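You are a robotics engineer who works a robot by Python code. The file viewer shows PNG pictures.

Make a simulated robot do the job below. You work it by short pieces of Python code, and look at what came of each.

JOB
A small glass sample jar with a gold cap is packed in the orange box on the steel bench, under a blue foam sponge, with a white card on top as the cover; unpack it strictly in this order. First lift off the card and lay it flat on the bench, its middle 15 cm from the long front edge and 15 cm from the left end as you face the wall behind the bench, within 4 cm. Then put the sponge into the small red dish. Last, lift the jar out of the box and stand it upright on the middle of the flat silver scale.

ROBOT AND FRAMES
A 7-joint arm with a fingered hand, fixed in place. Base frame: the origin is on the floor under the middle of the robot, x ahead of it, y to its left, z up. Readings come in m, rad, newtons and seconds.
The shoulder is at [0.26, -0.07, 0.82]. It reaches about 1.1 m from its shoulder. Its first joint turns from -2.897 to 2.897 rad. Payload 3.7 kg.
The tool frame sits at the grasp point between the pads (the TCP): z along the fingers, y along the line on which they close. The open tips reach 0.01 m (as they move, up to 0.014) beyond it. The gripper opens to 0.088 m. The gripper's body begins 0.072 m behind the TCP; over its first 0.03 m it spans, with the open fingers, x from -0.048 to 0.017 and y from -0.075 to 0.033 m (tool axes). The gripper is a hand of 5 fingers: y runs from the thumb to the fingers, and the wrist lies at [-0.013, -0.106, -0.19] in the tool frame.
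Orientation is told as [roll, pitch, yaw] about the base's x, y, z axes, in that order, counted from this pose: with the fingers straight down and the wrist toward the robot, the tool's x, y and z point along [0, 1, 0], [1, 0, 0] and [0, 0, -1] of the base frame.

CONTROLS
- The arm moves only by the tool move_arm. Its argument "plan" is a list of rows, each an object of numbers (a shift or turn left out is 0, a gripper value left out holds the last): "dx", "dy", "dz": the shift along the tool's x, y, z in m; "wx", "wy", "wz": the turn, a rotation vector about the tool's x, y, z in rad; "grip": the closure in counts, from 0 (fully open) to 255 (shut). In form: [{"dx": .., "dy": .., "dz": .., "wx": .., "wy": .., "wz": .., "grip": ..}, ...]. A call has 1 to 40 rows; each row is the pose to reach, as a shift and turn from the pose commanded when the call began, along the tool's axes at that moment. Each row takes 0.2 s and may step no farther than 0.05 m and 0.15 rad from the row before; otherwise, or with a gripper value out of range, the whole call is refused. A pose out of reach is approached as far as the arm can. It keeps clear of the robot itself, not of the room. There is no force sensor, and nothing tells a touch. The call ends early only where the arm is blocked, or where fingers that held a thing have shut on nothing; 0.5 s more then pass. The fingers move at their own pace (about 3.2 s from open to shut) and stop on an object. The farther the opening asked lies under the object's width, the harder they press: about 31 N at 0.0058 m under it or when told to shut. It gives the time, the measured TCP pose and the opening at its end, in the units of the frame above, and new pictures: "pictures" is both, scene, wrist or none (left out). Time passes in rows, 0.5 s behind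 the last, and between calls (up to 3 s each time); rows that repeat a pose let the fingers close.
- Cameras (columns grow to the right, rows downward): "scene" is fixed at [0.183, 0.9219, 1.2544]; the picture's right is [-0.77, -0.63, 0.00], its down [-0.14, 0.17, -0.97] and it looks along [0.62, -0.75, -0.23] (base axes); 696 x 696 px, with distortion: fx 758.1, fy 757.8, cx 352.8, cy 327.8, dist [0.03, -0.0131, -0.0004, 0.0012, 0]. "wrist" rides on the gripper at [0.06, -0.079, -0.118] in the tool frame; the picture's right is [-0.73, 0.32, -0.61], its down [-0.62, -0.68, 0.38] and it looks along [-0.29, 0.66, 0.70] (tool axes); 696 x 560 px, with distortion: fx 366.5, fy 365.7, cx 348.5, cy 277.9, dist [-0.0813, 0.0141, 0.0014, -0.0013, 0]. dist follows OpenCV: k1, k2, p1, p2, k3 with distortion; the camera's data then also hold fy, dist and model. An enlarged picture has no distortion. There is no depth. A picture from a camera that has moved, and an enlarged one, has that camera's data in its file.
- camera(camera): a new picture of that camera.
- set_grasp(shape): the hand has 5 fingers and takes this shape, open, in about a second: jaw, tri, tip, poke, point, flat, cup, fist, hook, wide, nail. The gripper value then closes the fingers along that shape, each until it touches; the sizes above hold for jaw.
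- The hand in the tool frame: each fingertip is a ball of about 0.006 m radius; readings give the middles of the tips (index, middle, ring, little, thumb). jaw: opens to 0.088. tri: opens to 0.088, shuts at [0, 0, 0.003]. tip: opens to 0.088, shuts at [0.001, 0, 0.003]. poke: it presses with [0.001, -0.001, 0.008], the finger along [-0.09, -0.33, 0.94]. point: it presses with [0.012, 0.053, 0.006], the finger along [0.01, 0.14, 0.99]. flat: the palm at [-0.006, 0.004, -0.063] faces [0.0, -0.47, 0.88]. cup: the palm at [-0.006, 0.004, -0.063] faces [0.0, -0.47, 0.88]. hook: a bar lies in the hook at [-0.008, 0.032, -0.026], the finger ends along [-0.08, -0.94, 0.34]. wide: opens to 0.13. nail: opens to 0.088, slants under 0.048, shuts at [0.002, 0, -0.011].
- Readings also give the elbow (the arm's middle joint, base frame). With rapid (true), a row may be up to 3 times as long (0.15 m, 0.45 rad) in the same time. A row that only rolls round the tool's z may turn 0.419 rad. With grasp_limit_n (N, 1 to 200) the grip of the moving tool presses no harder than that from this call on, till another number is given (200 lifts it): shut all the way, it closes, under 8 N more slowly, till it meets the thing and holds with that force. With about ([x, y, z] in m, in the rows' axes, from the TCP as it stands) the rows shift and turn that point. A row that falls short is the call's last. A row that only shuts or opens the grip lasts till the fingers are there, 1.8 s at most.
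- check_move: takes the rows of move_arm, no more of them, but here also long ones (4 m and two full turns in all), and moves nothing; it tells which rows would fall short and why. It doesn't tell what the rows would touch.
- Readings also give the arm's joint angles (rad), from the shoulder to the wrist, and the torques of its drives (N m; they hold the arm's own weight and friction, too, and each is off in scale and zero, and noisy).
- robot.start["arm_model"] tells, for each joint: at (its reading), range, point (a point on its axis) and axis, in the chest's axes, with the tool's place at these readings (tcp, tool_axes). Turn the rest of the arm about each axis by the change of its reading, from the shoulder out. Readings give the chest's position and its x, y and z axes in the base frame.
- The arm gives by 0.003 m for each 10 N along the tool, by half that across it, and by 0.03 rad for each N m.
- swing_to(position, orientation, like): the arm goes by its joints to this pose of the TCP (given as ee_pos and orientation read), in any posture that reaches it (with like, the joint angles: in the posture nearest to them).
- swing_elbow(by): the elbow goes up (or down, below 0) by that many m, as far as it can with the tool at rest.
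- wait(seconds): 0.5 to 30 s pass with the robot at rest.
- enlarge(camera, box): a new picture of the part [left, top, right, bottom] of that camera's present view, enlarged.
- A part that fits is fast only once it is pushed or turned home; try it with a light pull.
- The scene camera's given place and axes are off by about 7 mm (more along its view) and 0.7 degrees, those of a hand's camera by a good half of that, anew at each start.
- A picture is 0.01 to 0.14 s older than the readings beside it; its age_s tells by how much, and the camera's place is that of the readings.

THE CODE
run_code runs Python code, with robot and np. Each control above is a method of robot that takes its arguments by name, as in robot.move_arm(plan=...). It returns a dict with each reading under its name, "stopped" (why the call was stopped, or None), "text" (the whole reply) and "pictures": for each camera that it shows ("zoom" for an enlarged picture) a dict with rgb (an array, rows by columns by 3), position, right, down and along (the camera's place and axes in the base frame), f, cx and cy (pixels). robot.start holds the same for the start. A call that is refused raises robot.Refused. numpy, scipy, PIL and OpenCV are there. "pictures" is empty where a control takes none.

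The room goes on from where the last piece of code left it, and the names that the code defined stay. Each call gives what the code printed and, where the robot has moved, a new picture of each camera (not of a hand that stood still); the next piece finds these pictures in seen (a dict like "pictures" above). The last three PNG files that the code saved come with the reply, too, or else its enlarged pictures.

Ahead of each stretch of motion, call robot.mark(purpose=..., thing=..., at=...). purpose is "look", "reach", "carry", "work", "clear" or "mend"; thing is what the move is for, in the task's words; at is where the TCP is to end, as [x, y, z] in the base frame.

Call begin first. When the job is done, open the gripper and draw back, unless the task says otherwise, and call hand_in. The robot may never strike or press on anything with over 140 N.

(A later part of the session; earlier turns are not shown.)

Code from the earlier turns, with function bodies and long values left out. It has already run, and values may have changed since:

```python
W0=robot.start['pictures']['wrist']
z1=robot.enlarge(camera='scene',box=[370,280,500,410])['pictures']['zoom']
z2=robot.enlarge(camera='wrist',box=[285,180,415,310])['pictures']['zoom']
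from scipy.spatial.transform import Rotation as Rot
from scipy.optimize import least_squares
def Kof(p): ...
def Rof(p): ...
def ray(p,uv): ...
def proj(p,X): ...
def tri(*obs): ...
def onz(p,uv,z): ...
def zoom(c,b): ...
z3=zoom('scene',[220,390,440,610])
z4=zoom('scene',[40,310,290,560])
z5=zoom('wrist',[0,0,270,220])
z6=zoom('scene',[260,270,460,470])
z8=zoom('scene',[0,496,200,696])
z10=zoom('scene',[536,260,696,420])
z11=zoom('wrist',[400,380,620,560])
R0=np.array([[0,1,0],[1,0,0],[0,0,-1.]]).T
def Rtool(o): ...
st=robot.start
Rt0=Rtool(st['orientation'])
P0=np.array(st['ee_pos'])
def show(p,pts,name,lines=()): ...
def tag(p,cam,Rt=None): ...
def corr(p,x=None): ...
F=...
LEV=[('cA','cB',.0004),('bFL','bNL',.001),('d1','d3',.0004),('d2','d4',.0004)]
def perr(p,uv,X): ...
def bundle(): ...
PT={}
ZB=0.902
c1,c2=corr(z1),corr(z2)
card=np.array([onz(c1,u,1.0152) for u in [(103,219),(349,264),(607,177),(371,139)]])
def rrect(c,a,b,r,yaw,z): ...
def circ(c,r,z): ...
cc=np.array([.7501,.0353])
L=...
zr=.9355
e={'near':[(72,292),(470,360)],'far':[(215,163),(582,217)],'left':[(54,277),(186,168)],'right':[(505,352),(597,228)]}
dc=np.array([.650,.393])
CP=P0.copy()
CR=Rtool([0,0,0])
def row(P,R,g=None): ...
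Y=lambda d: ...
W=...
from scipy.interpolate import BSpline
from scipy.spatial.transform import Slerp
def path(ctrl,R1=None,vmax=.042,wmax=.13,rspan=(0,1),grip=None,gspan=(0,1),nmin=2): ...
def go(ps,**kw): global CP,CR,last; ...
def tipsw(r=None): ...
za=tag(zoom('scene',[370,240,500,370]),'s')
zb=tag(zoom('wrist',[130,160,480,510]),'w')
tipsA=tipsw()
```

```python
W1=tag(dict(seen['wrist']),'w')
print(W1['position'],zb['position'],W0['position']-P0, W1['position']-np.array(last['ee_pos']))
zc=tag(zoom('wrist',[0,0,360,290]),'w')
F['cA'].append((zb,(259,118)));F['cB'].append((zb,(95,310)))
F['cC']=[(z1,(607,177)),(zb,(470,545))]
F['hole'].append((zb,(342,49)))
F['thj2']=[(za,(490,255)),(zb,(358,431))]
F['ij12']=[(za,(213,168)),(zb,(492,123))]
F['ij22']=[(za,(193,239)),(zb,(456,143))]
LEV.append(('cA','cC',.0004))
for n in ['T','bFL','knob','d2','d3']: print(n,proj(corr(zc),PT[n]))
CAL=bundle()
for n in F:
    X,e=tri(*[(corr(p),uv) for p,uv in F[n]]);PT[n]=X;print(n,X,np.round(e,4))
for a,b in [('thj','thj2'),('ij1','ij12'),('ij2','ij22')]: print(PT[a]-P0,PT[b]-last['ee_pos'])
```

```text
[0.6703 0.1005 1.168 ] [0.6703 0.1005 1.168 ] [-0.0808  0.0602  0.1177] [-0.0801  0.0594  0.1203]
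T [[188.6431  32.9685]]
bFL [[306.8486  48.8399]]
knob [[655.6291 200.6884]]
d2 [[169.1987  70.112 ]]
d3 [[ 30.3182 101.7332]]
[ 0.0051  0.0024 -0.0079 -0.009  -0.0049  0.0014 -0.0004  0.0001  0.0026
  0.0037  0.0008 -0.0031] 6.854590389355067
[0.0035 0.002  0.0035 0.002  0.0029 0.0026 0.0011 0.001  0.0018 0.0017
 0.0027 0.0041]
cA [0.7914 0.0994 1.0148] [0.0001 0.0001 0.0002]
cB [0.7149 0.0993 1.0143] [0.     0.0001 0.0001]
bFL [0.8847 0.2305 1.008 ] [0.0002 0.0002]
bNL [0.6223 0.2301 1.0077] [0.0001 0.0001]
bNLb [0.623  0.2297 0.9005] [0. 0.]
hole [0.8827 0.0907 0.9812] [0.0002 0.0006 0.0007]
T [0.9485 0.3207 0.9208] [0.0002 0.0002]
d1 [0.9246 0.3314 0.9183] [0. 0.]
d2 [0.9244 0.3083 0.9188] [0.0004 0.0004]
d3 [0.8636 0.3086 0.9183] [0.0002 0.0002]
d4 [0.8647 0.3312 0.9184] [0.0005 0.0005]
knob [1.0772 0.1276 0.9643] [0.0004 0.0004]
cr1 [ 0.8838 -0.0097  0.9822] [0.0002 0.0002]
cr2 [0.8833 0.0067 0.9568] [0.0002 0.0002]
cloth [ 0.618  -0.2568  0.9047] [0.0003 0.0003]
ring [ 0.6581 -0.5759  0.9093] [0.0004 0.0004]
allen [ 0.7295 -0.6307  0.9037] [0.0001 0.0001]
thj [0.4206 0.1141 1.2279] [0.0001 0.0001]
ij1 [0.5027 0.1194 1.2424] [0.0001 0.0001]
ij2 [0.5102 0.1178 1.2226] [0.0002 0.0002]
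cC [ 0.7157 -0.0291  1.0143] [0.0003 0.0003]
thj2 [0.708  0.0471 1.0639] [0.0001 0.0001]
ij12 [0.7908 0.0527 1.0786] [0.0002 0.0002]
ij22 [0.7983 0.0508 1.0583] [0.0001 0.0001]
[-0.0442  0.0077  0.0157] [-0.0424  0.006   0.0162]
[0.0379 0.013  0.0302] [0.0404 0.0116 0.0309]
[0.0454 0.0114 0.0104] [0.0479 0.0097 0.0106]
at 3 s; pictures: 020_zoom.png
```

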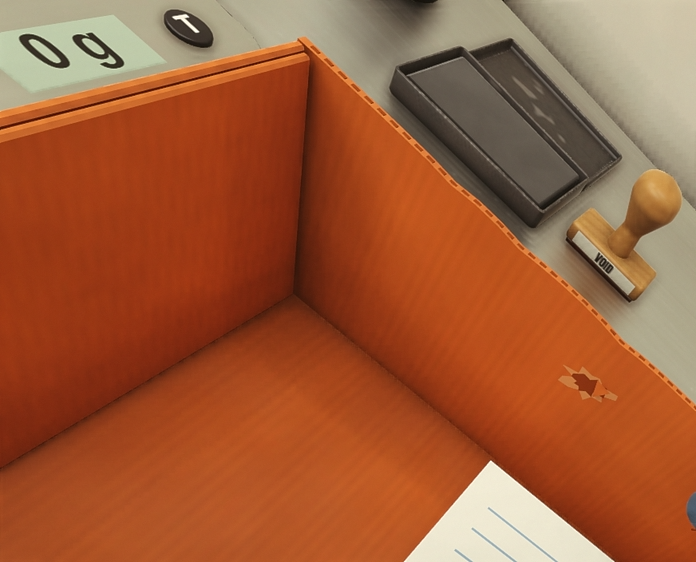

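```python
print(Rot.from_matrix(Rof(W1)@Rof(W0).T).as_rotvec())
print(Rof(W0).T@(P0-W0['position']),Rof(W1).T@(np.array(last['ee_pos'])-W1['position']))
print(Rt0.T@Rof(W0),Rt0.T@Rof(W1))
F['T'].append((zc,(189,27)));F['bFL'].append((zc,(304,38)));F['knob'].append((zc,(655,197)));F['d2'].append((zc,(165,63)));F['d3'].append((zc,(24,93)))
CAL=bundle()
for n in F:
    X,e=tri(*[(corr(p),uv) for p,uv in F[n]]);PT[n]=X;print(n,X,np.round(e,4))
for a,b in [('thj','thj2'),('ij1','ij12'),('ij2','ij22')]: print(PT[a]-P0,PT[b]-last['ee_pos'])
am=st['arm_model']
def fk(r):
    q=np.array(r['joint angles'])-am['at'];T=np.eye(4)
    for qi,p,a in zip(q,am['point'],am['axis']):
        a=np.array(a)/np.linalg.norm(a);M=np.eye(4);M[:3,:3]=Rot.from_rotvec(a*qi).as_matrix();M[:3,3]=p-M[:3,:3]@p;T=T@M
    C=np.array(r['chest axes']).T
    return r['chest position']+C@(T[:3,:3]@am['tcp']+T[:3,3]),Rot.from_matrix(C@T[:3,:3]@np.array(am['tool_axes']).T@R0.T).as_euler('xyz')
print(fk(st),fk(last))
```

```text
[0.0017 0.0008 0.0009]
[-0.0018  0.0275  0.1525] [-0.0039  0.0286  0.1536]
[[-0.7252 -0.6234 -0.2922]
 [ 0.3217 -0.6821  0.6566]
 [-0.6087  0.3823  0.6953]] [[-0.726  -0.6234 -0.2904]
 [ 0.3229 -0.6818  0.6563]
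 [-0.6072  0.3827  0.6963]]
[ 0.0088  0.0022 -0.004  -0.008  -0.0074  0.0016 -0.0005  0.0005  0.0027
  0.0058  0.001  -0.0052] 8.994646471564534
[0.0035 0.002  0.0029 0.0019 0.0031 0.0031 0.0011 0.001  0.0018 0.0014
 0.0024 0.0046]
cA [0.79   0.0999 1.0162] [0.0001 0.0003 0.0003]
cB [0.7142 0.0994 1.0156] [0.0002 0.0004 0.0004]
bFL [0.8817 0.2312 1.01  ] [0.0002 0.0003 0.0002]
bNL [0.6211 0.23   1.0092] [0.0001 0.0001]
bNLb [0.6219 0.2295 0.9026] [0.0001 0.0001]
hole [0.8809 0.0914 0.9829] [0.0001 0.0002 0.0003]
T [0.9455 0.3206 0.923 ] [0.0002 0.0004 0.0002]
d1 [0.9214 0.3314 0.9206] [0.0001 0.0001]
d2 [0.9206 0.3087 0.9213] [0.0002 0.0007 0.0005]
d3 [0.8601 0.3089 0.9208] [0.0005 0.0004 0.0005]
d4 [0.8618 0.3311 0.9207] [0.0004 0.0004]
knob [1.0737 0.129  0.9664] [0.0005 0.0001 0.0004]
cr1 [ 0.8819 -0.008   0.9842] [0.0002 0.0002]
cr2 [0.8814 0.0083 0.9589] [0.0001 0.0001]
cloth [ 0.6185 -0.2551  0.9066] [0.0002 0.0002]
ring [ 0.6595 -0.5736  0.911 ] [0.0004 0.0004]
allen [ 0.7308 -0.6281  0.9055] [0.0001 0.0001]
thj [0.4206 0.114  1.2279] [0. 0.]
ij1 [0.5023 0.1196 1.2424] [0. 0.]
ij2 [0.5099 0.118  1.2227] [0.0002 0.0002]
cC [ 0.7153 -0.0282  1.0157] [0. 0.]
thj2 [0.7073 0.0476 1.065 ] [0.0001 0.0001]
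ij12 [0.7893 0.0534 1.0797] [0. 0.]
ij22 [0.7969 0.0515 1.0596] [0. 0.]
[-0.0442  0.0076  0.0157] [-0.0431  0.0065  0.0173]
[0.0375 0.0132 0.0302] [0.0389 0.0123 0.032 ]
[0.0451 0.0116 0.0105] [0.0465 0.0104 0.0119]
(array([0.4619, 0.1067, 1.2134]), array([-0.0017, -0.0008, -0.0002])) (array([0.7479, 0.0397, 1.0494]), array([-0.0006,  0.0003, -0.0007]))
at 3 s; pictures: none, as the robot has not moved
```

```python
robot.mark(purpose='reach',thing='white card',at=[.751,.040,1.015])
go(path([[.751,.039,1.0128]],vmax=.014))
zd=tag(zoom('scene',[378,260,494,376]),'s');ze=tag(zoom('wrist',[130,160,480,510]),'w')
print(tipsw(),ze['position'])
```

```text
4 rows; cmd [0.751  0.039  1.0128]
t: 4.5
ee_pos: [0.7489, 0.0411, 1.0161]
orientation: [0.001, 0.002, 0.001]
grip_width: 0.0874
shape: jaw
fingertips: [[0.0046, 0.0488, 0.0026], [-0.0086, 0.0512, 0.0027], [-0.0234, 0.0496, 0.0003], [-0.0361, 0.0484, -0.016], [-0.0001, -0.0504, 0.001]]
joint angles: [0.094, -0.122, 0.309, 1.986, -0.162, 0.646, 0.323]
joint torques: [-0.2, -8.71, -0.53, -11.11, -0.08, -0.63, -0.03]
elbow: [0.2425, -0.0553, 1.2871]
joints allow a turn about the tool's z of: [2.618, -3.316]

[[0.7977 0.0458 1.0134]
 [0.8001 0.0326 1.0133]
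 [0.7985 0.0177 1.0157]
 [0.7974 0.005  1.032 ]
 [0.6985 0.041  1.0152]] [0.6698 0.0988 1.1326]
at 5 s; pictures: scene, wrist, 022_zoom.png, 023_zoom.png
```

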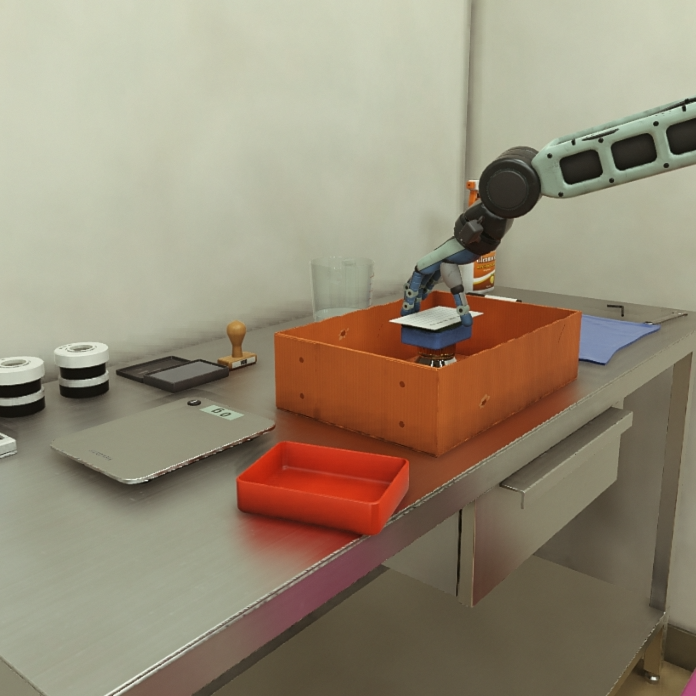

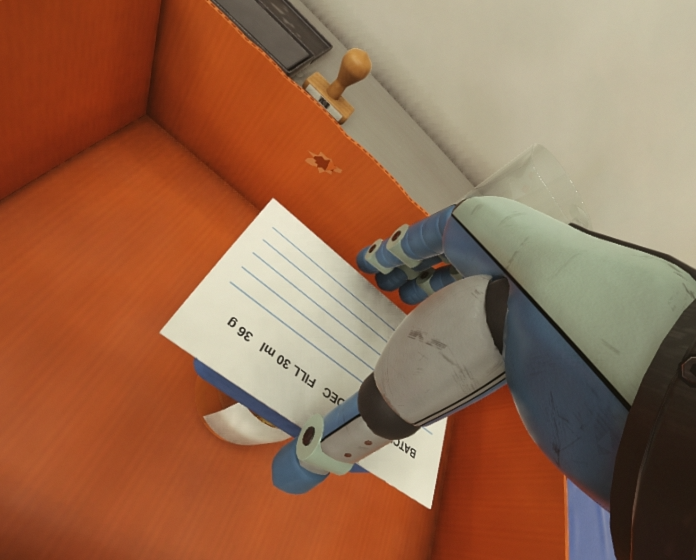

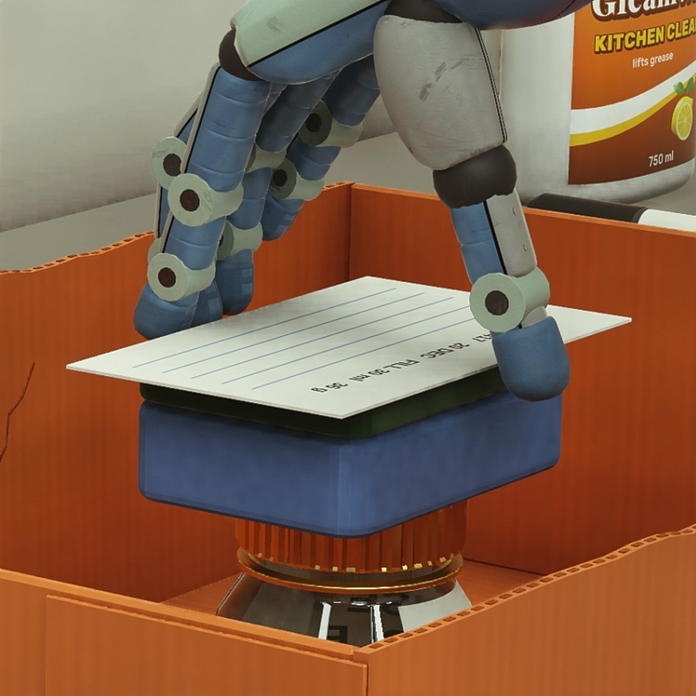

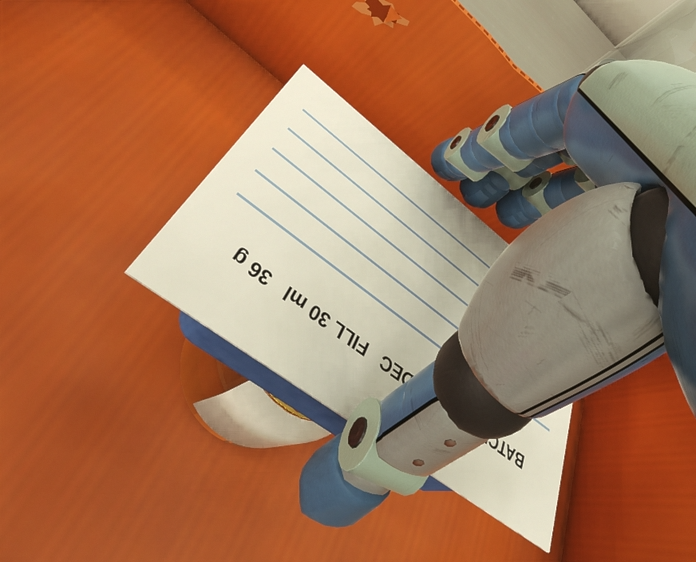

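```python
def ony(p,uv,y):
    o,v=ray(corr(p),uv);return o+v*(y-o[1])/v[1]
print('thumb tip',ony(zd,(535,374),.0405),'bottom',ony(zd,(538,401),.0405))
print('index tip',ony(zd,(162,316),.045),'bottom',ony(zd,(160,340),.045))
print('axles',ony(zd,(497,302),.0476),ony(zd,(167,277),.0515),ony(zd,(190,200),.0534))
print('card',ony(zd,(66,366),.0997),ony(zd,(342,417),.0995))
pc=np.array([PT['cA'],PT['cB'],PT['cC']]);uv=np.array([(304,65),(124,272),(549,553)])
def sh(d):
    q=corr(ze);q['position']=q['position']+d;return (proj(q,pc)-uv).ravel()
s=least_squares(sh,np.zeros(3),x_scale=.001);print(s.x,s.fun,ze['position']+s.x-np.array([-.079,.06,.118]))
```

```text
thumb tip [0.7008 0.0405 1.0165] bottom [0.6998 0.0405 1.0103]
index tip [0.8026 0.045  1.0168] bottom [0.8031 0.045  1.0107]
axles [0.7071 0.0476 1.0336] [0.7966 0.0515 1.0283] [0.7888 0.0534 1.0482]
card [0.7903 0.0997 1.016 ] [0.7142 0.0995 1.0154]
[0.001  0.0016 0.0037] [-1.3702 -0.3285  0.1995  0.9299  0.9995 -0.9416] [0.7498 0.0404 1.0183]
at 5 s; pictures: none, as the robot has not moved
```

```python
p=np.array([.7513,.039,1.0111])
go([(p,CR,15),(p,CR,30),(p,CR,60),(p,CR,60)],grasp_limit_n=4)
zd=tag(zoom('scene',[378,260,494,376]),'s');ze=tag(zoom('wrist',[130,160,480,510]),'w')
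print(tipsw())
```

```text
4 rows; cmd [0.7513 0.039  1.0111]
t: 6.0
ee_pos: [0.7503, 0.0407, 1.013]
orientation: [0.001, 0.0, 0.001]
grip_width: 0.0797
shape: jaw
fingertips: [[0.0051, 0.0453, 0.0039], [-0.0091, 0.0454, 0.0045], [-0.0233, 0.0436, -0.0005], [-0.035, 0.0426, -0.0131], [-0.0004, -0.0422, 0.0025]]
joint angles: [0.094, -0.12, 0.311, 1.99, -0.166, 0.641, 0.326]
joint torques: [-0.33, -8.03, -0.29, -11.01, -0.12, -0.52, 0.0]
elbow: [0.2454, -0.0546, 1.288]
joints allow a turn about the tool's z of: [2.618, -3.316]

[[0.7956 0.0458 1.0091]
 [0.7957 0.0316 1.0085]
 [0.7939 0.0174 1.0135]
 [0.7929 0.0057 1.0261]
 [0.7081 0.0403 1.0105]]
at 6 s; pictures: scene, wrist, 026_zoom.png, 027_zoom.png
```

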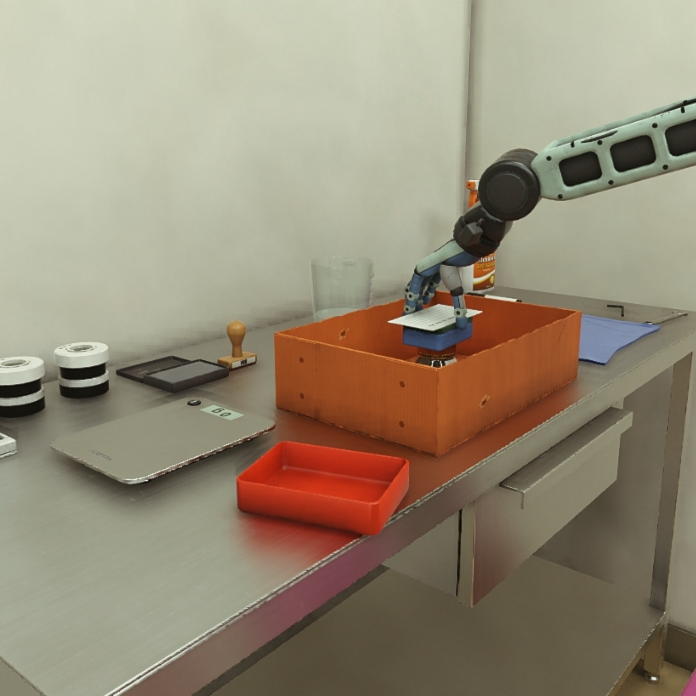

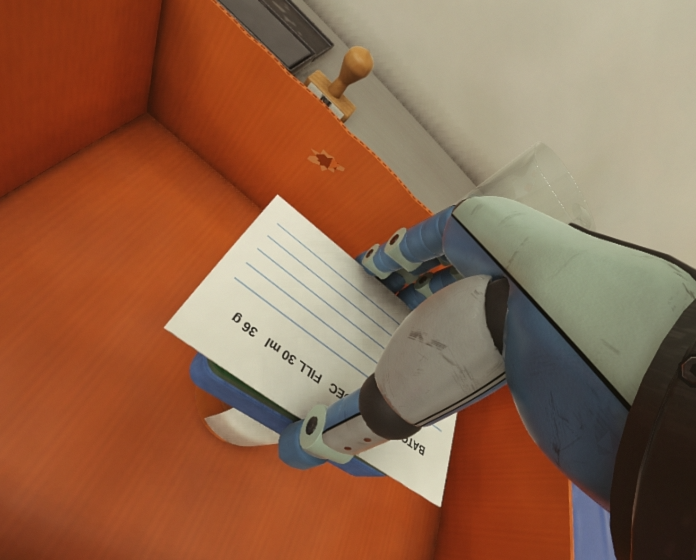

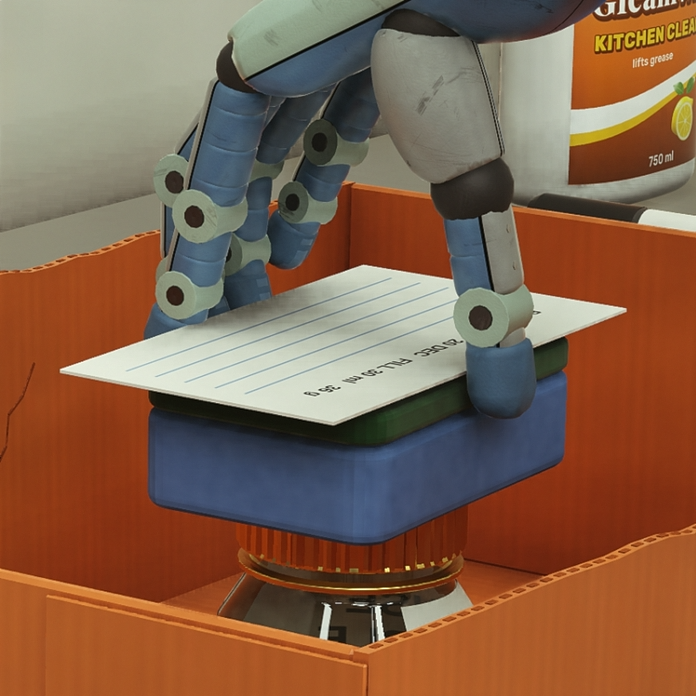

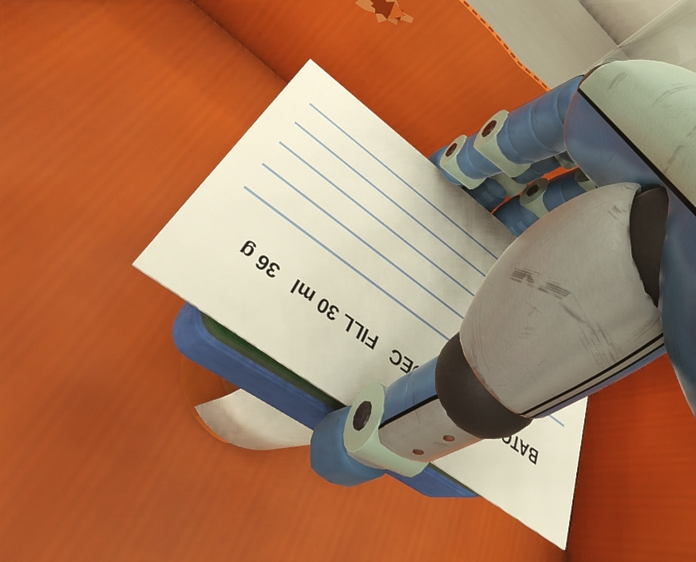

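```python
robot.mark(purpose='carry',thing='white card',at=[.721,.571,.913])
go(path([[.7513,.039,1.06]],vmax=.014))
zd=tag(zoom('scene',[368,230,508,370]),'s');ze=tag(zoom('wrist',[130,160,480,510]),'w')
print(tipsw())
print('front',[onz(corr(z8),u,.902) for u in [(385,696),(696,503)]],'left',[onz(corr(z8),u,.902) for u in [(0,556),(162,696)]])
```

```text
5 rows; cmd [0.7513 0.039  1.06  ]
t: 7.4
ee_pos: [0.75, 0.0382, 1.0621]
orientation: [0.001, 0.0, 0.001]
grip_width: 0.0789
shape: jaw
fingertips: [[0.0047, 0.0445, 0.004], [-0.0096, 0.046, 0.0028], [-0.0228, 0.0428, 0.0002], [-0.0357, 0.0411, -0.0135], [-0.0004, -0.0422, 0.0025]]
joint angles: [0.087, -0.138, 0.293, 1.885, -0.131, 0.759, 0.279]
joint torques: [0.15, -8.09, -0.48, -11.0, -0.08, -0.62, -0.05]
elbow: [0.2359, -0.0547, 1.2873]
joints allow a turn about the tool's z of: [2.094, -2.793]

[[0.7945 0.0429 1.0581]
 [0.796  0.0286 1.0593]
 [0.7928 0.0154 1.0619]
 [0.7911 0.0025 1.0756]
 [0.7078 0.0378 1.0596]]
front [array([0.5708, 0.6917, 0.902 ]), array([0.5709, 0.6173, 0.902 ])] left [array([0.6669, 0.7184, 0.902 ]), array([0.6033, 0.7184, 0.902 ])]
at 7 s; pictures: scene, wrist, 030_zoom.png, 031_zoom.png
```

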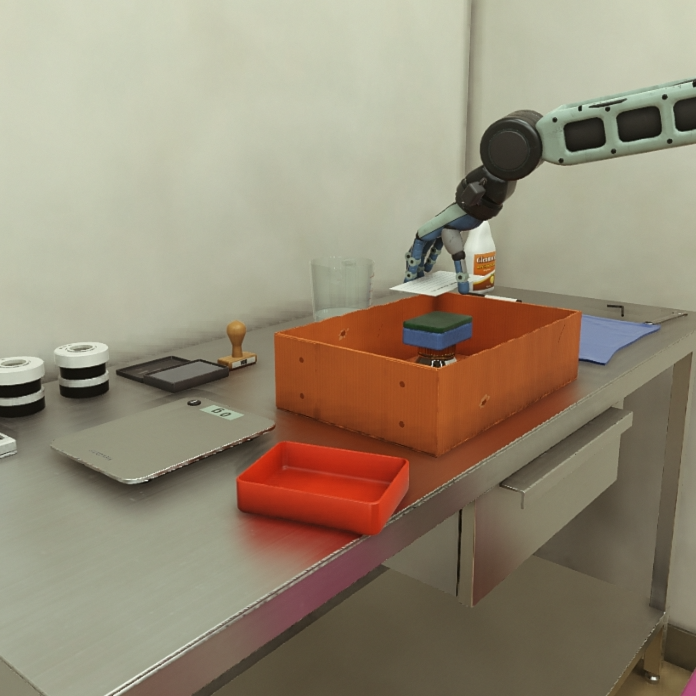

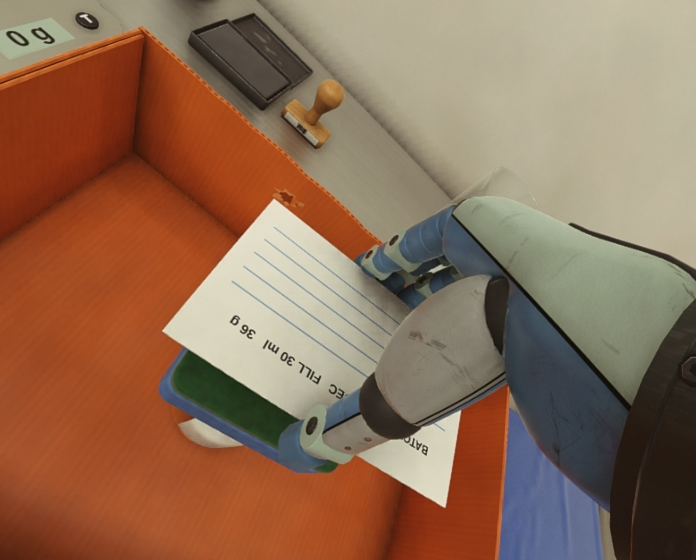

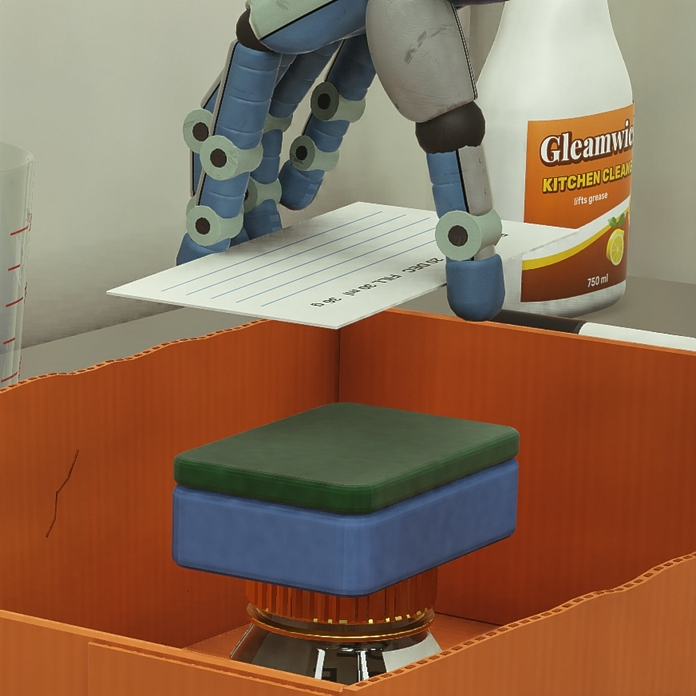

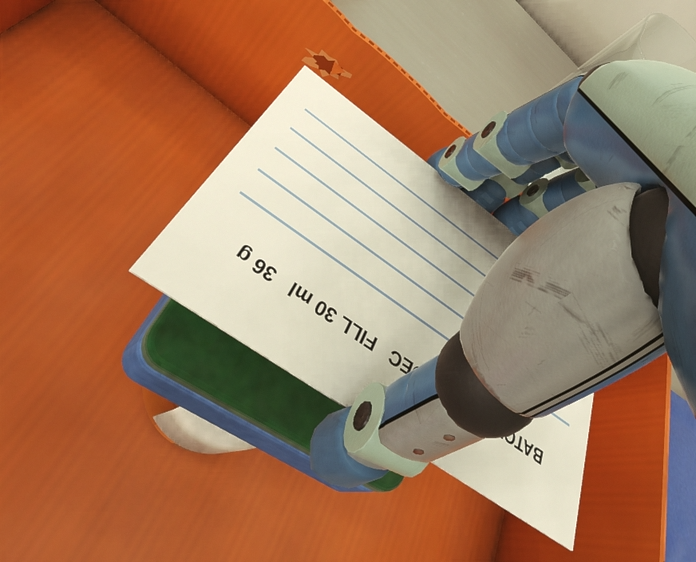

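```python
zsp=zd;zspw=ze
for a,b in [((106,291),(304,65)),((335,328),(129,271)),((580,230),(573,551))]:
    X,e=tri((corr(zd),a),(corr(ze),b));print(X,X-CP,e)
go(path([[.722,.571,1.075],[.722,.571,.935]],vmax=.036))
zd=tag(zoom('scene',[20,430,240,650]),'s');ze=tag(zoom('wrist',[130,160,480,510]),'w')
print(tipsw())
```

```text
[0.7922 0.0965 1.0606] [0.0409 0.0575 0.0006] [0.0005682119018815314, 0.0005682119018816581]
[0.7166 0.096  1.0597] [-0.0347  0.057  -0.0003] [0.0004892798486091576, 0.0004892798486092123]
[ 0.7163 -0.029   1.0695] [-0.035  -0.068   0.0095] [0.00014834356399632046, 0.00014834356399613655]
22 rows; cmd [0.722 0.571 0.935]
t: 12.8
ee_pos: [0.721, 0.571, 0.9376]
orientation: [0.0, 0.0, 0.001]
grip_width: 0.0789
shape: jaw
fingertips: [[0.0047, 0.0445, 0.004], [-0.0096, 0.046, 0.0028], [-0.0228, 0.0428, 0.0002], [-0.0357, 0.0411, -0.0135], [-0.0004, -0.0422, 0.0025]]
joint angles: [-0.728, 0.691, 0.618, 1.155, -1.035, 1.274, 1.449]
joint torques: [-0.15, -29.31, 3.96, -9.68, -0.49, -0.13, 0.01]
elbow: [0.4844, 0.1634, 1.1552]
joints allow a turn about the tool's z of: [0.873, -2.618]

[[0.7655 0.5757 0.9336]
 [0.767  0.5614 0.9348]
 [0.7638 0.5482 0.9374]
 [0.7621 0.5353 0.9511]
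 [0.6788 0.5706 0.9351]]
at 13 s; pictures: scene, wrist, 034_zoom.png, 035_zoom.png
```

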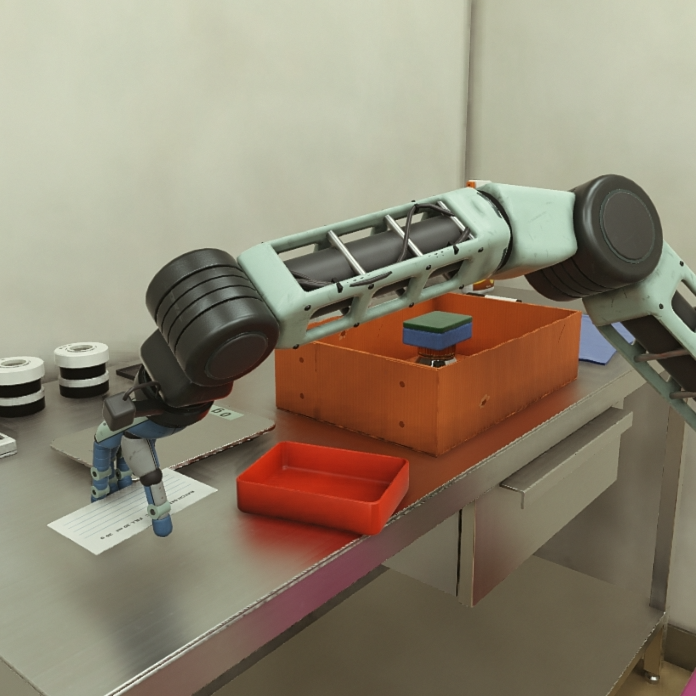

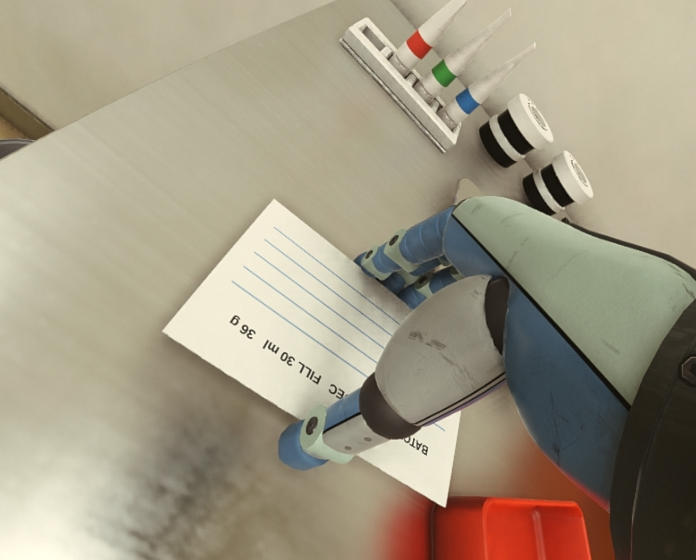

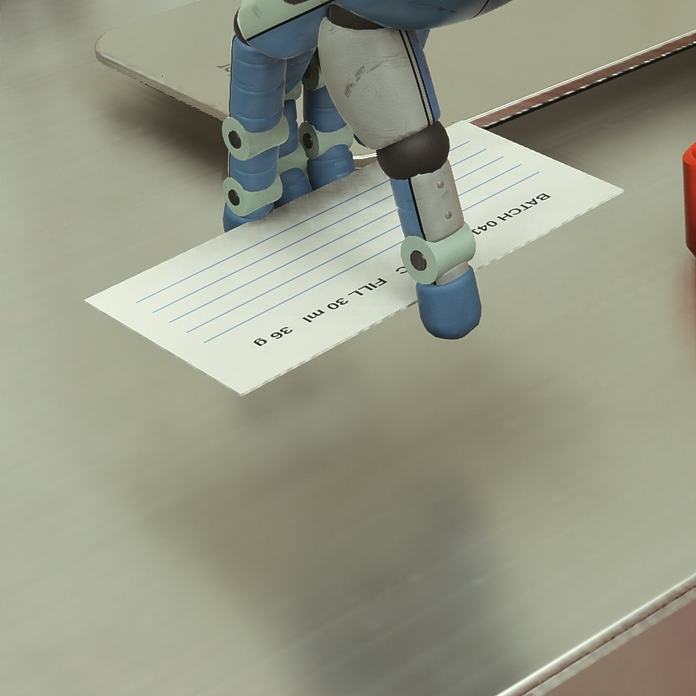

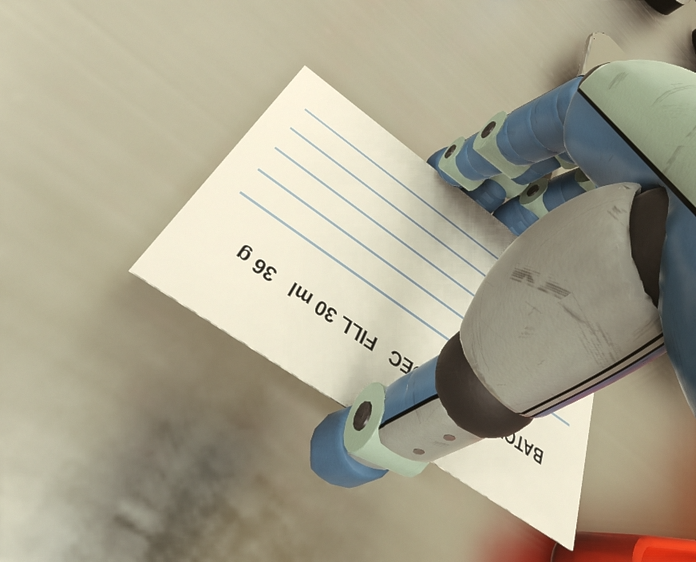

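```python
W2=tag(dict(seen['wrist']),'w')
for n,(a,b) in zip(['k1','k2','k3','k4','k5','k6'],[((85,300),(304,65)),((242,394),(129,271)),((624,189),(573,551)),((418,260),(362,414)),((235,140),(488,131)),((234,198),(450,151))]):
    F[n]=[(zd,a),(ze,b)]
    X,e=tri((corr(zd),a),(corr(ze),b));print(X,X-CP,e)
CAL=bundle()
for n in F:
    X,e=tri(*[(corr(p),uv) for p,uv in F[n]]);PT[n]=X
for n in ['cA','cB','cC','bNLb','d1','allen','k1','k2','k3','k4']:print(n,PT[n])
def plane(p,a,b):
    o,v=ray(corr(p),a);o,w=ray(corr(p),b);n=np.cross(v,w);n/=np.linalg.norm(n);return n,n@o
n1,d1=plane(z8,(0,556),(162,696));n2,d2=plane(W2,(55,131),(330,3))
for x in (.6,.72,.9):print(np.linalg.solve([n1,n2,[1,0,0]],[d1,d2,x]))
print('thumb bottom',ony(zd,(451,337),.571))
print('front',[onz(corr(z8),u,.902) for u in [(385,696),(696,503)]])
```

```text
[0.7604 0.6291 0.9357] [0.0384 0.0581 0.0007] [0.0011585738396896366, 0.0011585738396894863]
[0.6864 0.6281 0.9336] [-0.0356  0.0571 -0.0014] [0.0012630612449771486, 0.0012630612449768728]
[0.6888 0.4989 0.9407] [-0.0332 -0.0721  0.0057] [0.0007452734085209316, 0.0007452734085211293]
[0.683  0.5758 0.9504] [-0.039   0.0048  0.0154] [0.0013324954461836507, 0.0013324954461838747]
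[0.7551 0.5836 0.968 ] [0.0331 0.0126 0.033 ] [0.0010184348081758031, 0.001018434808175801]
[0.763  0.5813 0.947 ] [0.041  0.0103 0.012 ] [0.0013072576635848672, 0.001307257663584877]
[ 0.0058  0.0016 -0.0066 -0.0089 -0.0054  0.0033 -0.0002  0.0004  0.0026
  0.0059 -0.0007 -0.0023] 9.921220251756116
[0.0021 0.0016 0.002  0.0018 0.0022 0.0016 0.001  0.0009 0.0018 0.0014
 0.0019 0.0023]
cA [0.7908 0.1    1.0156]
cB [0.7147 0.0997 1.015 ]
cC [ 0.7155 -0.0284  1.0149]
bNLb [0.6227 0.2305 0.9018]
d1 [0.923  0.3323 0.9203]
allen [ 0.7283 -0.6246  0.9048]
k1 [0.7635 0.6296 0.9343]
k2 [0.6875 0.6292 0.9333]
k3 [0.6878 0.5021 0.9425]
k4 [0.683  0.5775 0.9514]
[0.6    0.7182 0.8969]
[0.72   0.7183 0.898 ]
[0.9    0.7186 0.8995]
thumb bottom [0.6795 0.571  0.9271]
front [array([0.5723, 0.6943, 0.902 ]), array([0.5721, 0.6198, 0.902 ])]
at 13 s; pictures: none, as the robot has not moved
```

```python
Rl=Rtool([.06,0,0]);p=np.array([.720,.573,.9108])
robot.mark(purpose='carry',thing='white card',at=[.720,.573,.913])
ps=path([p],R1=Rl,vmax=.009)
ps+=[(p,Rl,25),(p,Rl,10),(p,Rl,0)]
go(ps)
zd=tag(zoom('scene',[20,430,240,650]),'s');ze=tag(zoom('wrist',[130,160,480,510]),'w')
print(tipsw())
```

```text
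7 rows; cmd [0.72   0.573  0.9108]
t: 15.5
ee_pos: [0.7174, 0.5729, 0.9127]
orientation: [0.059, -0.002, 0.0]
grip_width: 0.0821
shape: jaw
fingertips: [[0.005, 0.0487, 0.0025], [-0.0091, 0.05, 0.0043], [-0.0233, 0.0512, 0.0], [-0.036, 0.0465, -0.0149], [0.0002, -0.0504, 0.0001]]
joint angles: [-0.71, 0.677, 0.611, 1.241, -1.045, 1.175, 1.538]
joint torques: [-0.43, -28.85, 3.95, -9.8, -0.6, -0.11, -0.01]
elbow: [0.4862, 0.1556, 1.16]
joints allow a turn about the tool's z of: [1.047, -2.793]

[[0.7661 0.578  0.9106]
 [0.7674 0.5641 0.908 ]
 [0.7686 0.5496 0.9114]
 [0.7639 0.5361 0.9255]
 [0.667  0.5731 0.9125]]
at 16 s; pictures: scene, wrist, 038_zoom.png, 039_zoom.png
```

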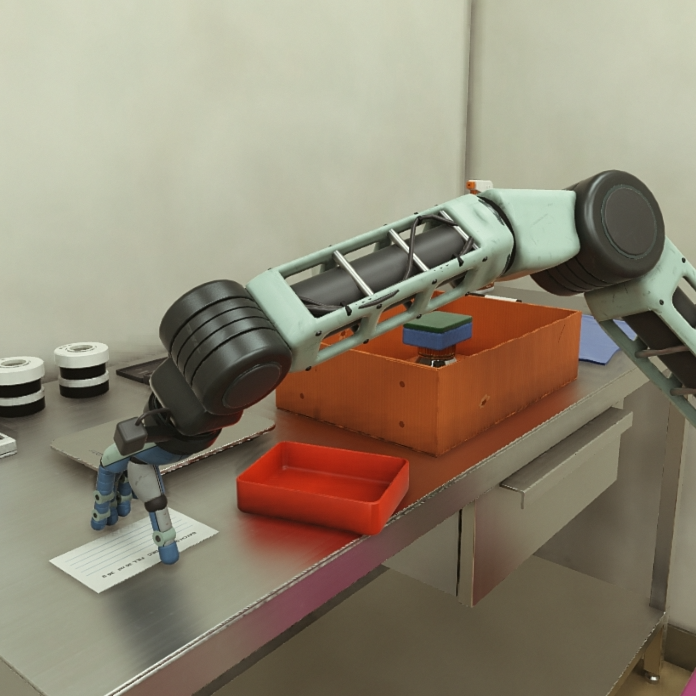

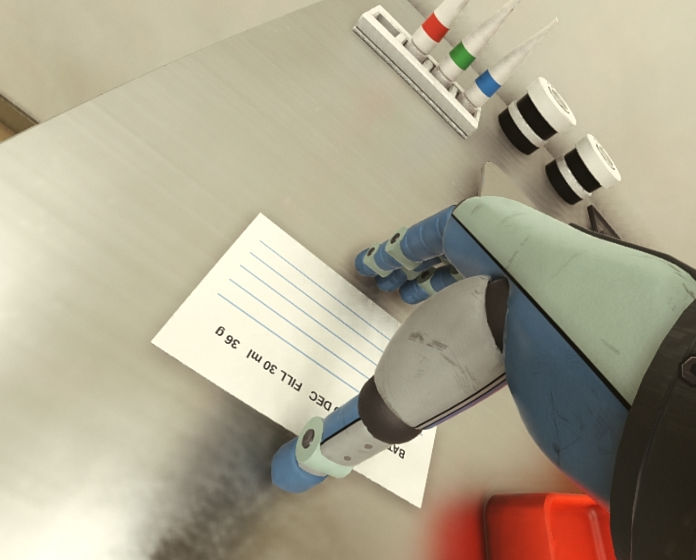

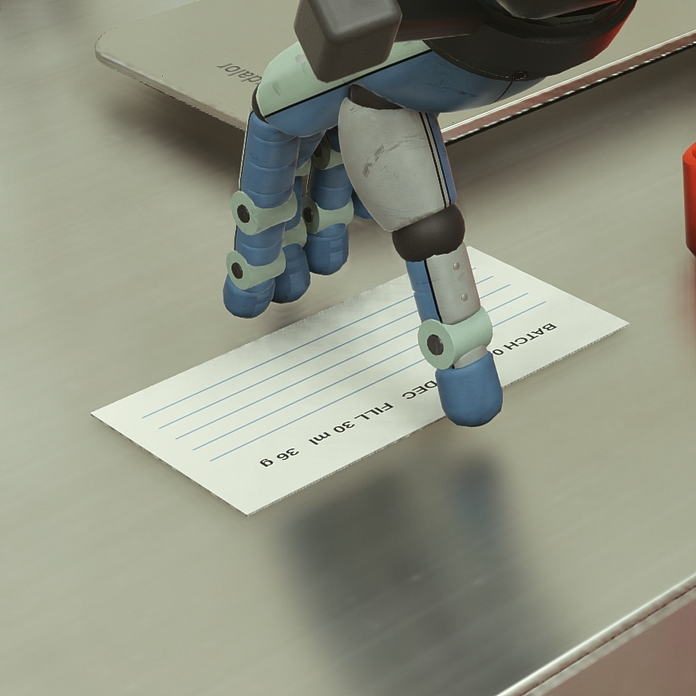

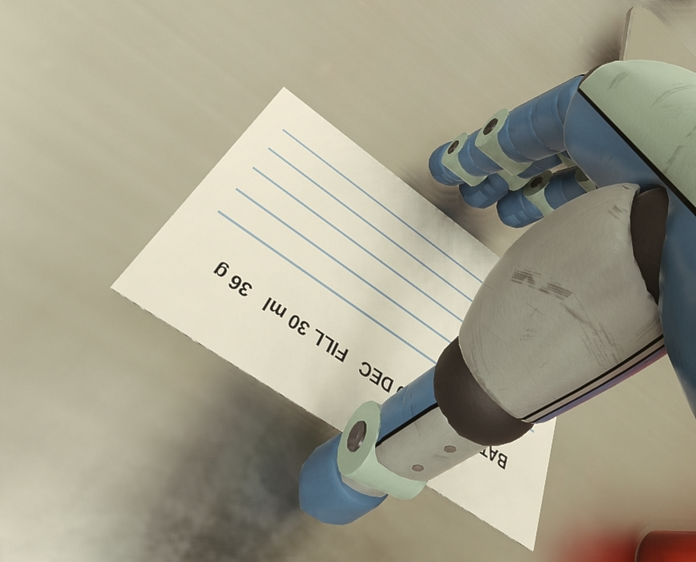

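```python
for n,(a,b) in zip(['m1','m2','m3'],[((91,413),(284,87)),((247,515),(110,288)),((628,324),(533,551))]):
    F[n]=[(zd,a),(ze,b)]
LEV+= [('m1','m2',.0004),('m2','m3',.0004)]
CAL=bundle()
for n in F: PT[n]=tri(*[(corr(p),uv) for p,uv in F[n]])[0]
for n in ['cA','cB','cC','bNLb','d1','m1','m2','m3']:print(n,PT[n])
zc_=PT['m2'][2]
kc=np.array([onz(corr(zd),u,zc_) for u in [(91,413),(247,515),(628,324),(470,246)]]).mean(0)
print('card centre',kc,'front',onz(corr(z8),(385,696),zc_),'left',onz(corr(z8),(0,556),zc_))
sc=np.array([.750,.036])
L=[rrect(sc,.062,.096,.007,0,z) for z in (.983,1.006,1.014)]
show(corr(zsp),[],'a.png',L);show(corr(zspw),[],'b.png',L)
```

```text
[ 0.0065  0.0013 -0.0066 -0.0096 -0.0061  0.0027 -0.0002  0.0004  0.0029
  0.0058 -0.0009 -0.0029] 10.708806308798277
[0.002  0.0015 0.0019 0.0017 0.0021 0.0014 0.001  0.0009 0.0018 0.0014
 0.0019 0.0021]
cA [0.7909 0.1    1.0153]
cB [0.7147 0.0996 1.0147]
cC [ 0.7157 -0.0286  1.0146]
bNLb [0.6226 0.2304 0.9016]
d1 [0.923  0.3323 0.9198]
m1 [0.7594 0.633  0.9023]
m2 [0.6831 0.633  0.9019]
m3 [0.6831 0.5066 0.9022]
card centre [0.7218 0.5693 0.9019] front [0.5718 0.6942 0.9019] left [0.6682 0.7209 0.9019]
at 16 s; pictures: a.png, b.png
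```

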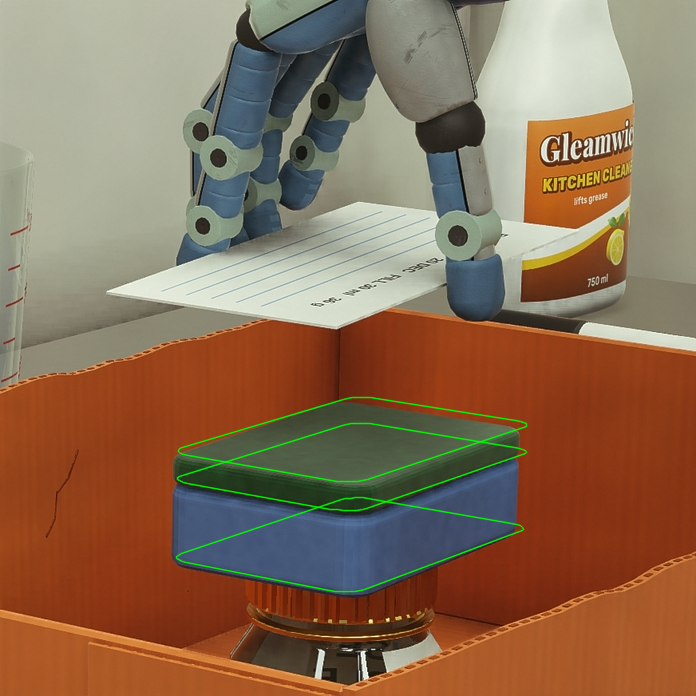

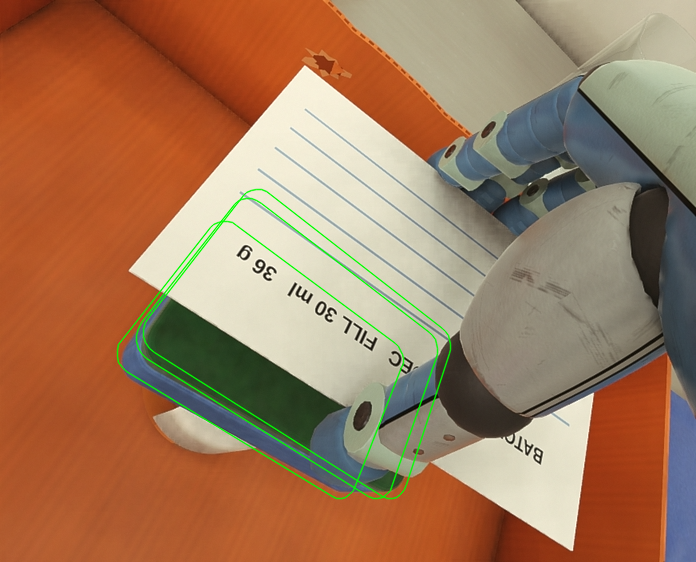

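```python
robot.mark(purpose='clear',thing='white card',at=[.720,.570,.96])
go(path([[.720,.570,.96]],R1=Y(0),vmax=.03))
robot.mark(purpose='reach',thing='blue foam sponge',at=[.7505,.040,1.003])
ps=path([[.725,.52,1.10],[.7505,.040,1.11],[.7505,.040,1.045],[.7505,.040,1.000]],R1=Y(1))
print(np.array([p[0] for p in ps]))
go(ps)
zd=tag(zoom('scene',[378,260,494,376]),'s');ze=tag(zoom('wrist',[130,160,480,510]),'w')
print(tipsw())
```

```text
2 rows; cmd [0.72 0.57 0.96]
t: 16.5
ee_pos: [0.7214, 0.5701, 0.9637]
orientation: [0.002, -0.001, 0.002]
grip_width: 0.0821
shape: jaw
fingertips: [[0.005, 0.0487, 0.0025], [-0.0091, 0.05, 0.0043], [-0.0233, 0.0512, 0.0], [-0.036, 0.0465, -0.0149], [0.0002, -0.0504, 0.0001]]
joint angles: [-0.738, 0.679, 0.609, 1.107, -1.009, 1.306, 1.405]
joint torques: [-0.32, -29.23, 3.66, -9.76, -0.68, -0.19, 0.01]
elbow: [0.4795, 0.1615, 1.1615]
joints allow a turn about the tool's z of: [0.873, -2.618]

[[0.7201 0.5687 0.9635]
 [0.7205 0.5645 0.9737]
 [0.7212 0.5561 0.9902]
 [0.7224 0.5416 1.0116]
 [0.724  0.5186 1.0357]
 [0.7261 0.4864 1.0588]
 [0.7283 0.4497 1.0763]
 [0.7306 0.411  1.0888]
 [0.7328 0.3712 1.0971]
 [0.735  0.3309 1.1022]
 [0.7372 0.2903 1.1047]
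 [0.7394 0.2496 1.1055]
 [0.7415 0.209  1.1056]
 [0.7437 0.1683 1.105 ]
 [0.7458 0.1277 1.1031]
 [0.748  0.0872 1.099 ]
 [0.75   0.049  1.0887]
 [0.7505 0.04   1.0592]
 [0.7505 0.04   1.0333]
 [0.7505 0.04   1.0148]
 [0.7505 0.04   1.0037]
 [0.7505 0.04   1.    ]]
22 rows; cmd [0.7505 0.04   1.    ]
t: 21.7
ee_pos: [0.7488, 0.0396, 1.0031]
orientation: [-0.001, 0.003, 0.016]
grip_width: 0.0821
shape: jaw
fingertips: [[0.005, 0.0487, 0.0025], [-0.0091, 0.05, 0.0043], [-0.0233, 0.0512, 0.0], [-0.036, 0.0465, -0.0149], [0.0002, -0.0504, 0.0001]]
joint angles: [0.11, -0.117, 0.323, 2.011, -0.15, 0.614, 0.302]
joint torques: [-0.13, -8.21, -0.15, -10.68, -0.15, -0.63, 0.03]
elbow: [0.2469, -0.056, 1.2849]
joints allow a turn about the tool's z of: [2.618, -3.316]

[[0.7974 0.0454 1.0004]
 [0.7989 0.0313 0.9987]
 [0.8004 0.0171 1.003 ]
 [0.7959 0.0044 1.0179]
 [0.6984 0.039  1.0032]]
at 22 s; pictures: scene, wrist, 043_zoom.png, 044_zoom.png
```

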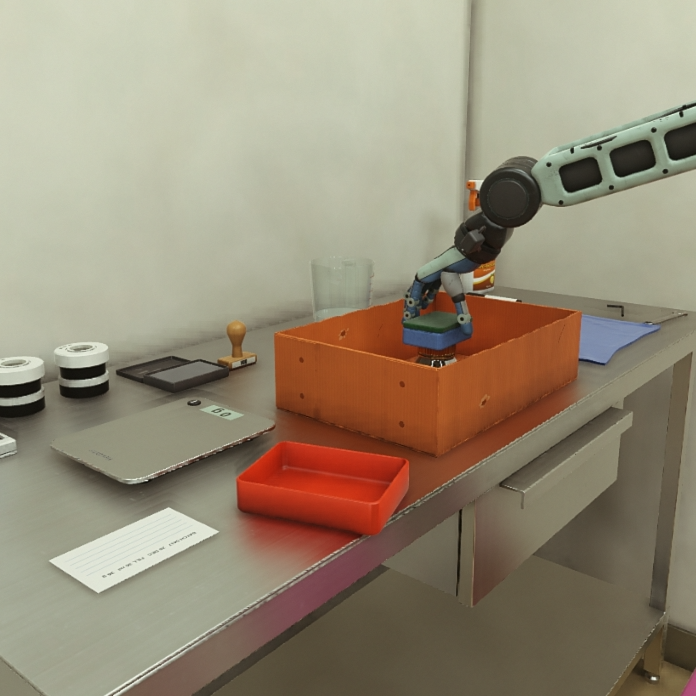

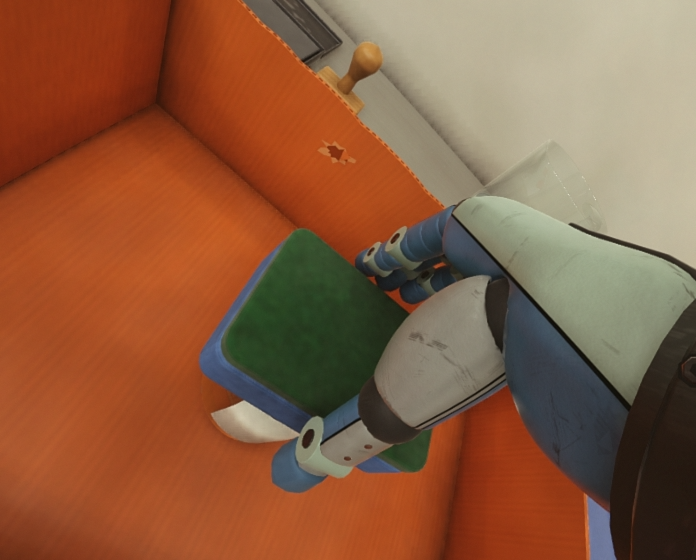

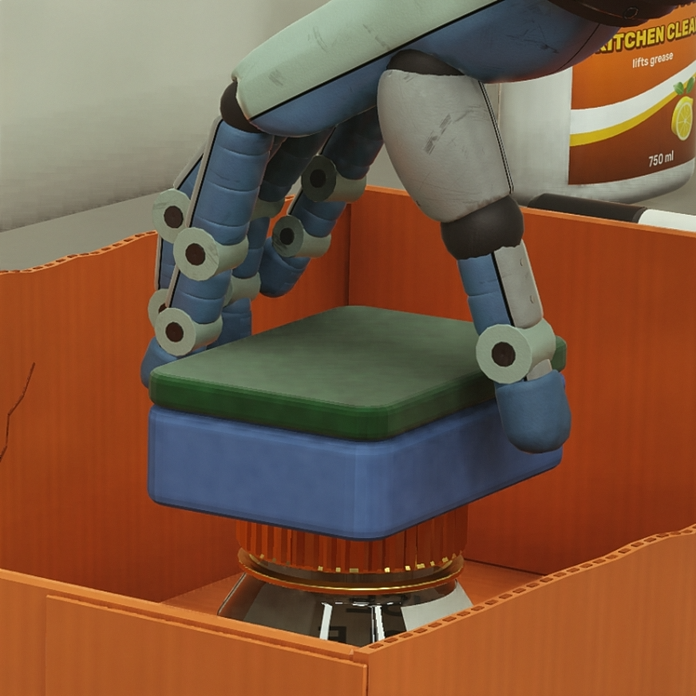

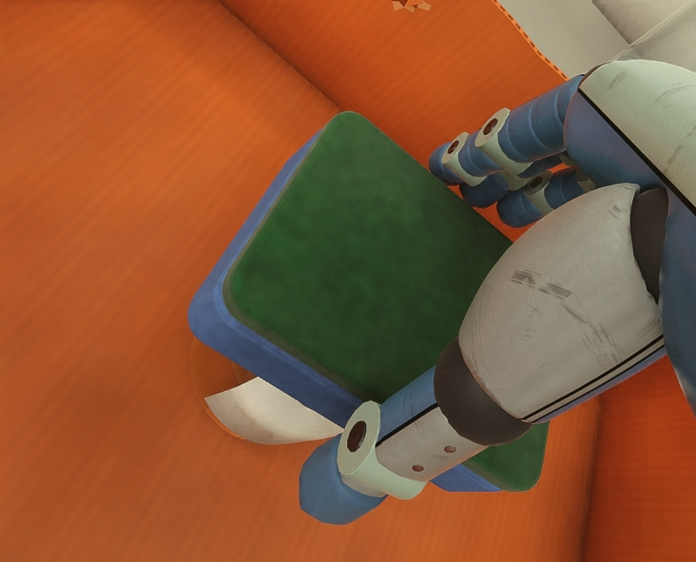

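```python
p=np.array([.7505,.040,.997])
go([(p,CR,20),(p,CR,45),(p,CR,110),(p,CR,110)],grasp_limit_n=6)
print(tipsw())
zd=tag(zoom('scene',[378,260,494,376]),'s')
if .05<last['grip_width']<.072:
    robot.mark(purpose='carry',thing='blue foam sponge',at=[.650,.394,.921])
    go(path([[.7505,.040,1.06]],vmax=.022))
    ze=tag(zoom('wrist',[130,160,480,510]),'w');zf=tag(zoom('scene',[368,230,508,370]),'s')
```

```text
4 rows; cmd [0.7505 0.04   0.997 ]
t: 25.2
ee_pos: [0.75, 0.0411, 0.9987]
orientation: [-0.001, 0.003, 0.016]
grip_width: 0.0481
shape: jaw
fingertips: [[0.0055, 0.0287, 0.0037], [-0.0084, 0.0283, 0.0036], [-0.0239, 0.0265, -0.0001], [-0.0356, 0.0255, -0.0107], [0.0004, -0.0321, 0.0031]]
joint angles: [0.11, -0.113, 0.325, 2.018, -0.157, 0.606, 0.311]
joint torques: [-0.12, -8.48, -0.44, -11.06, -0.11, -0.57, -0.01]
elbow: [0.2482, -0.0541, 1.2866]
joints allow a turn about the tool's z of: [2.618, -3.316]

[[0.7786 0.0471 0.9949]
 [0.7784 0.0332 0.995 ]
 [0.7769 0.0176 0.9987]
 [0.7761 0.0059 1.0094]
 [0.7179 0.041  0.9957]]
at 25 s; pictures: scene, wrist, 047_zoom.png
```

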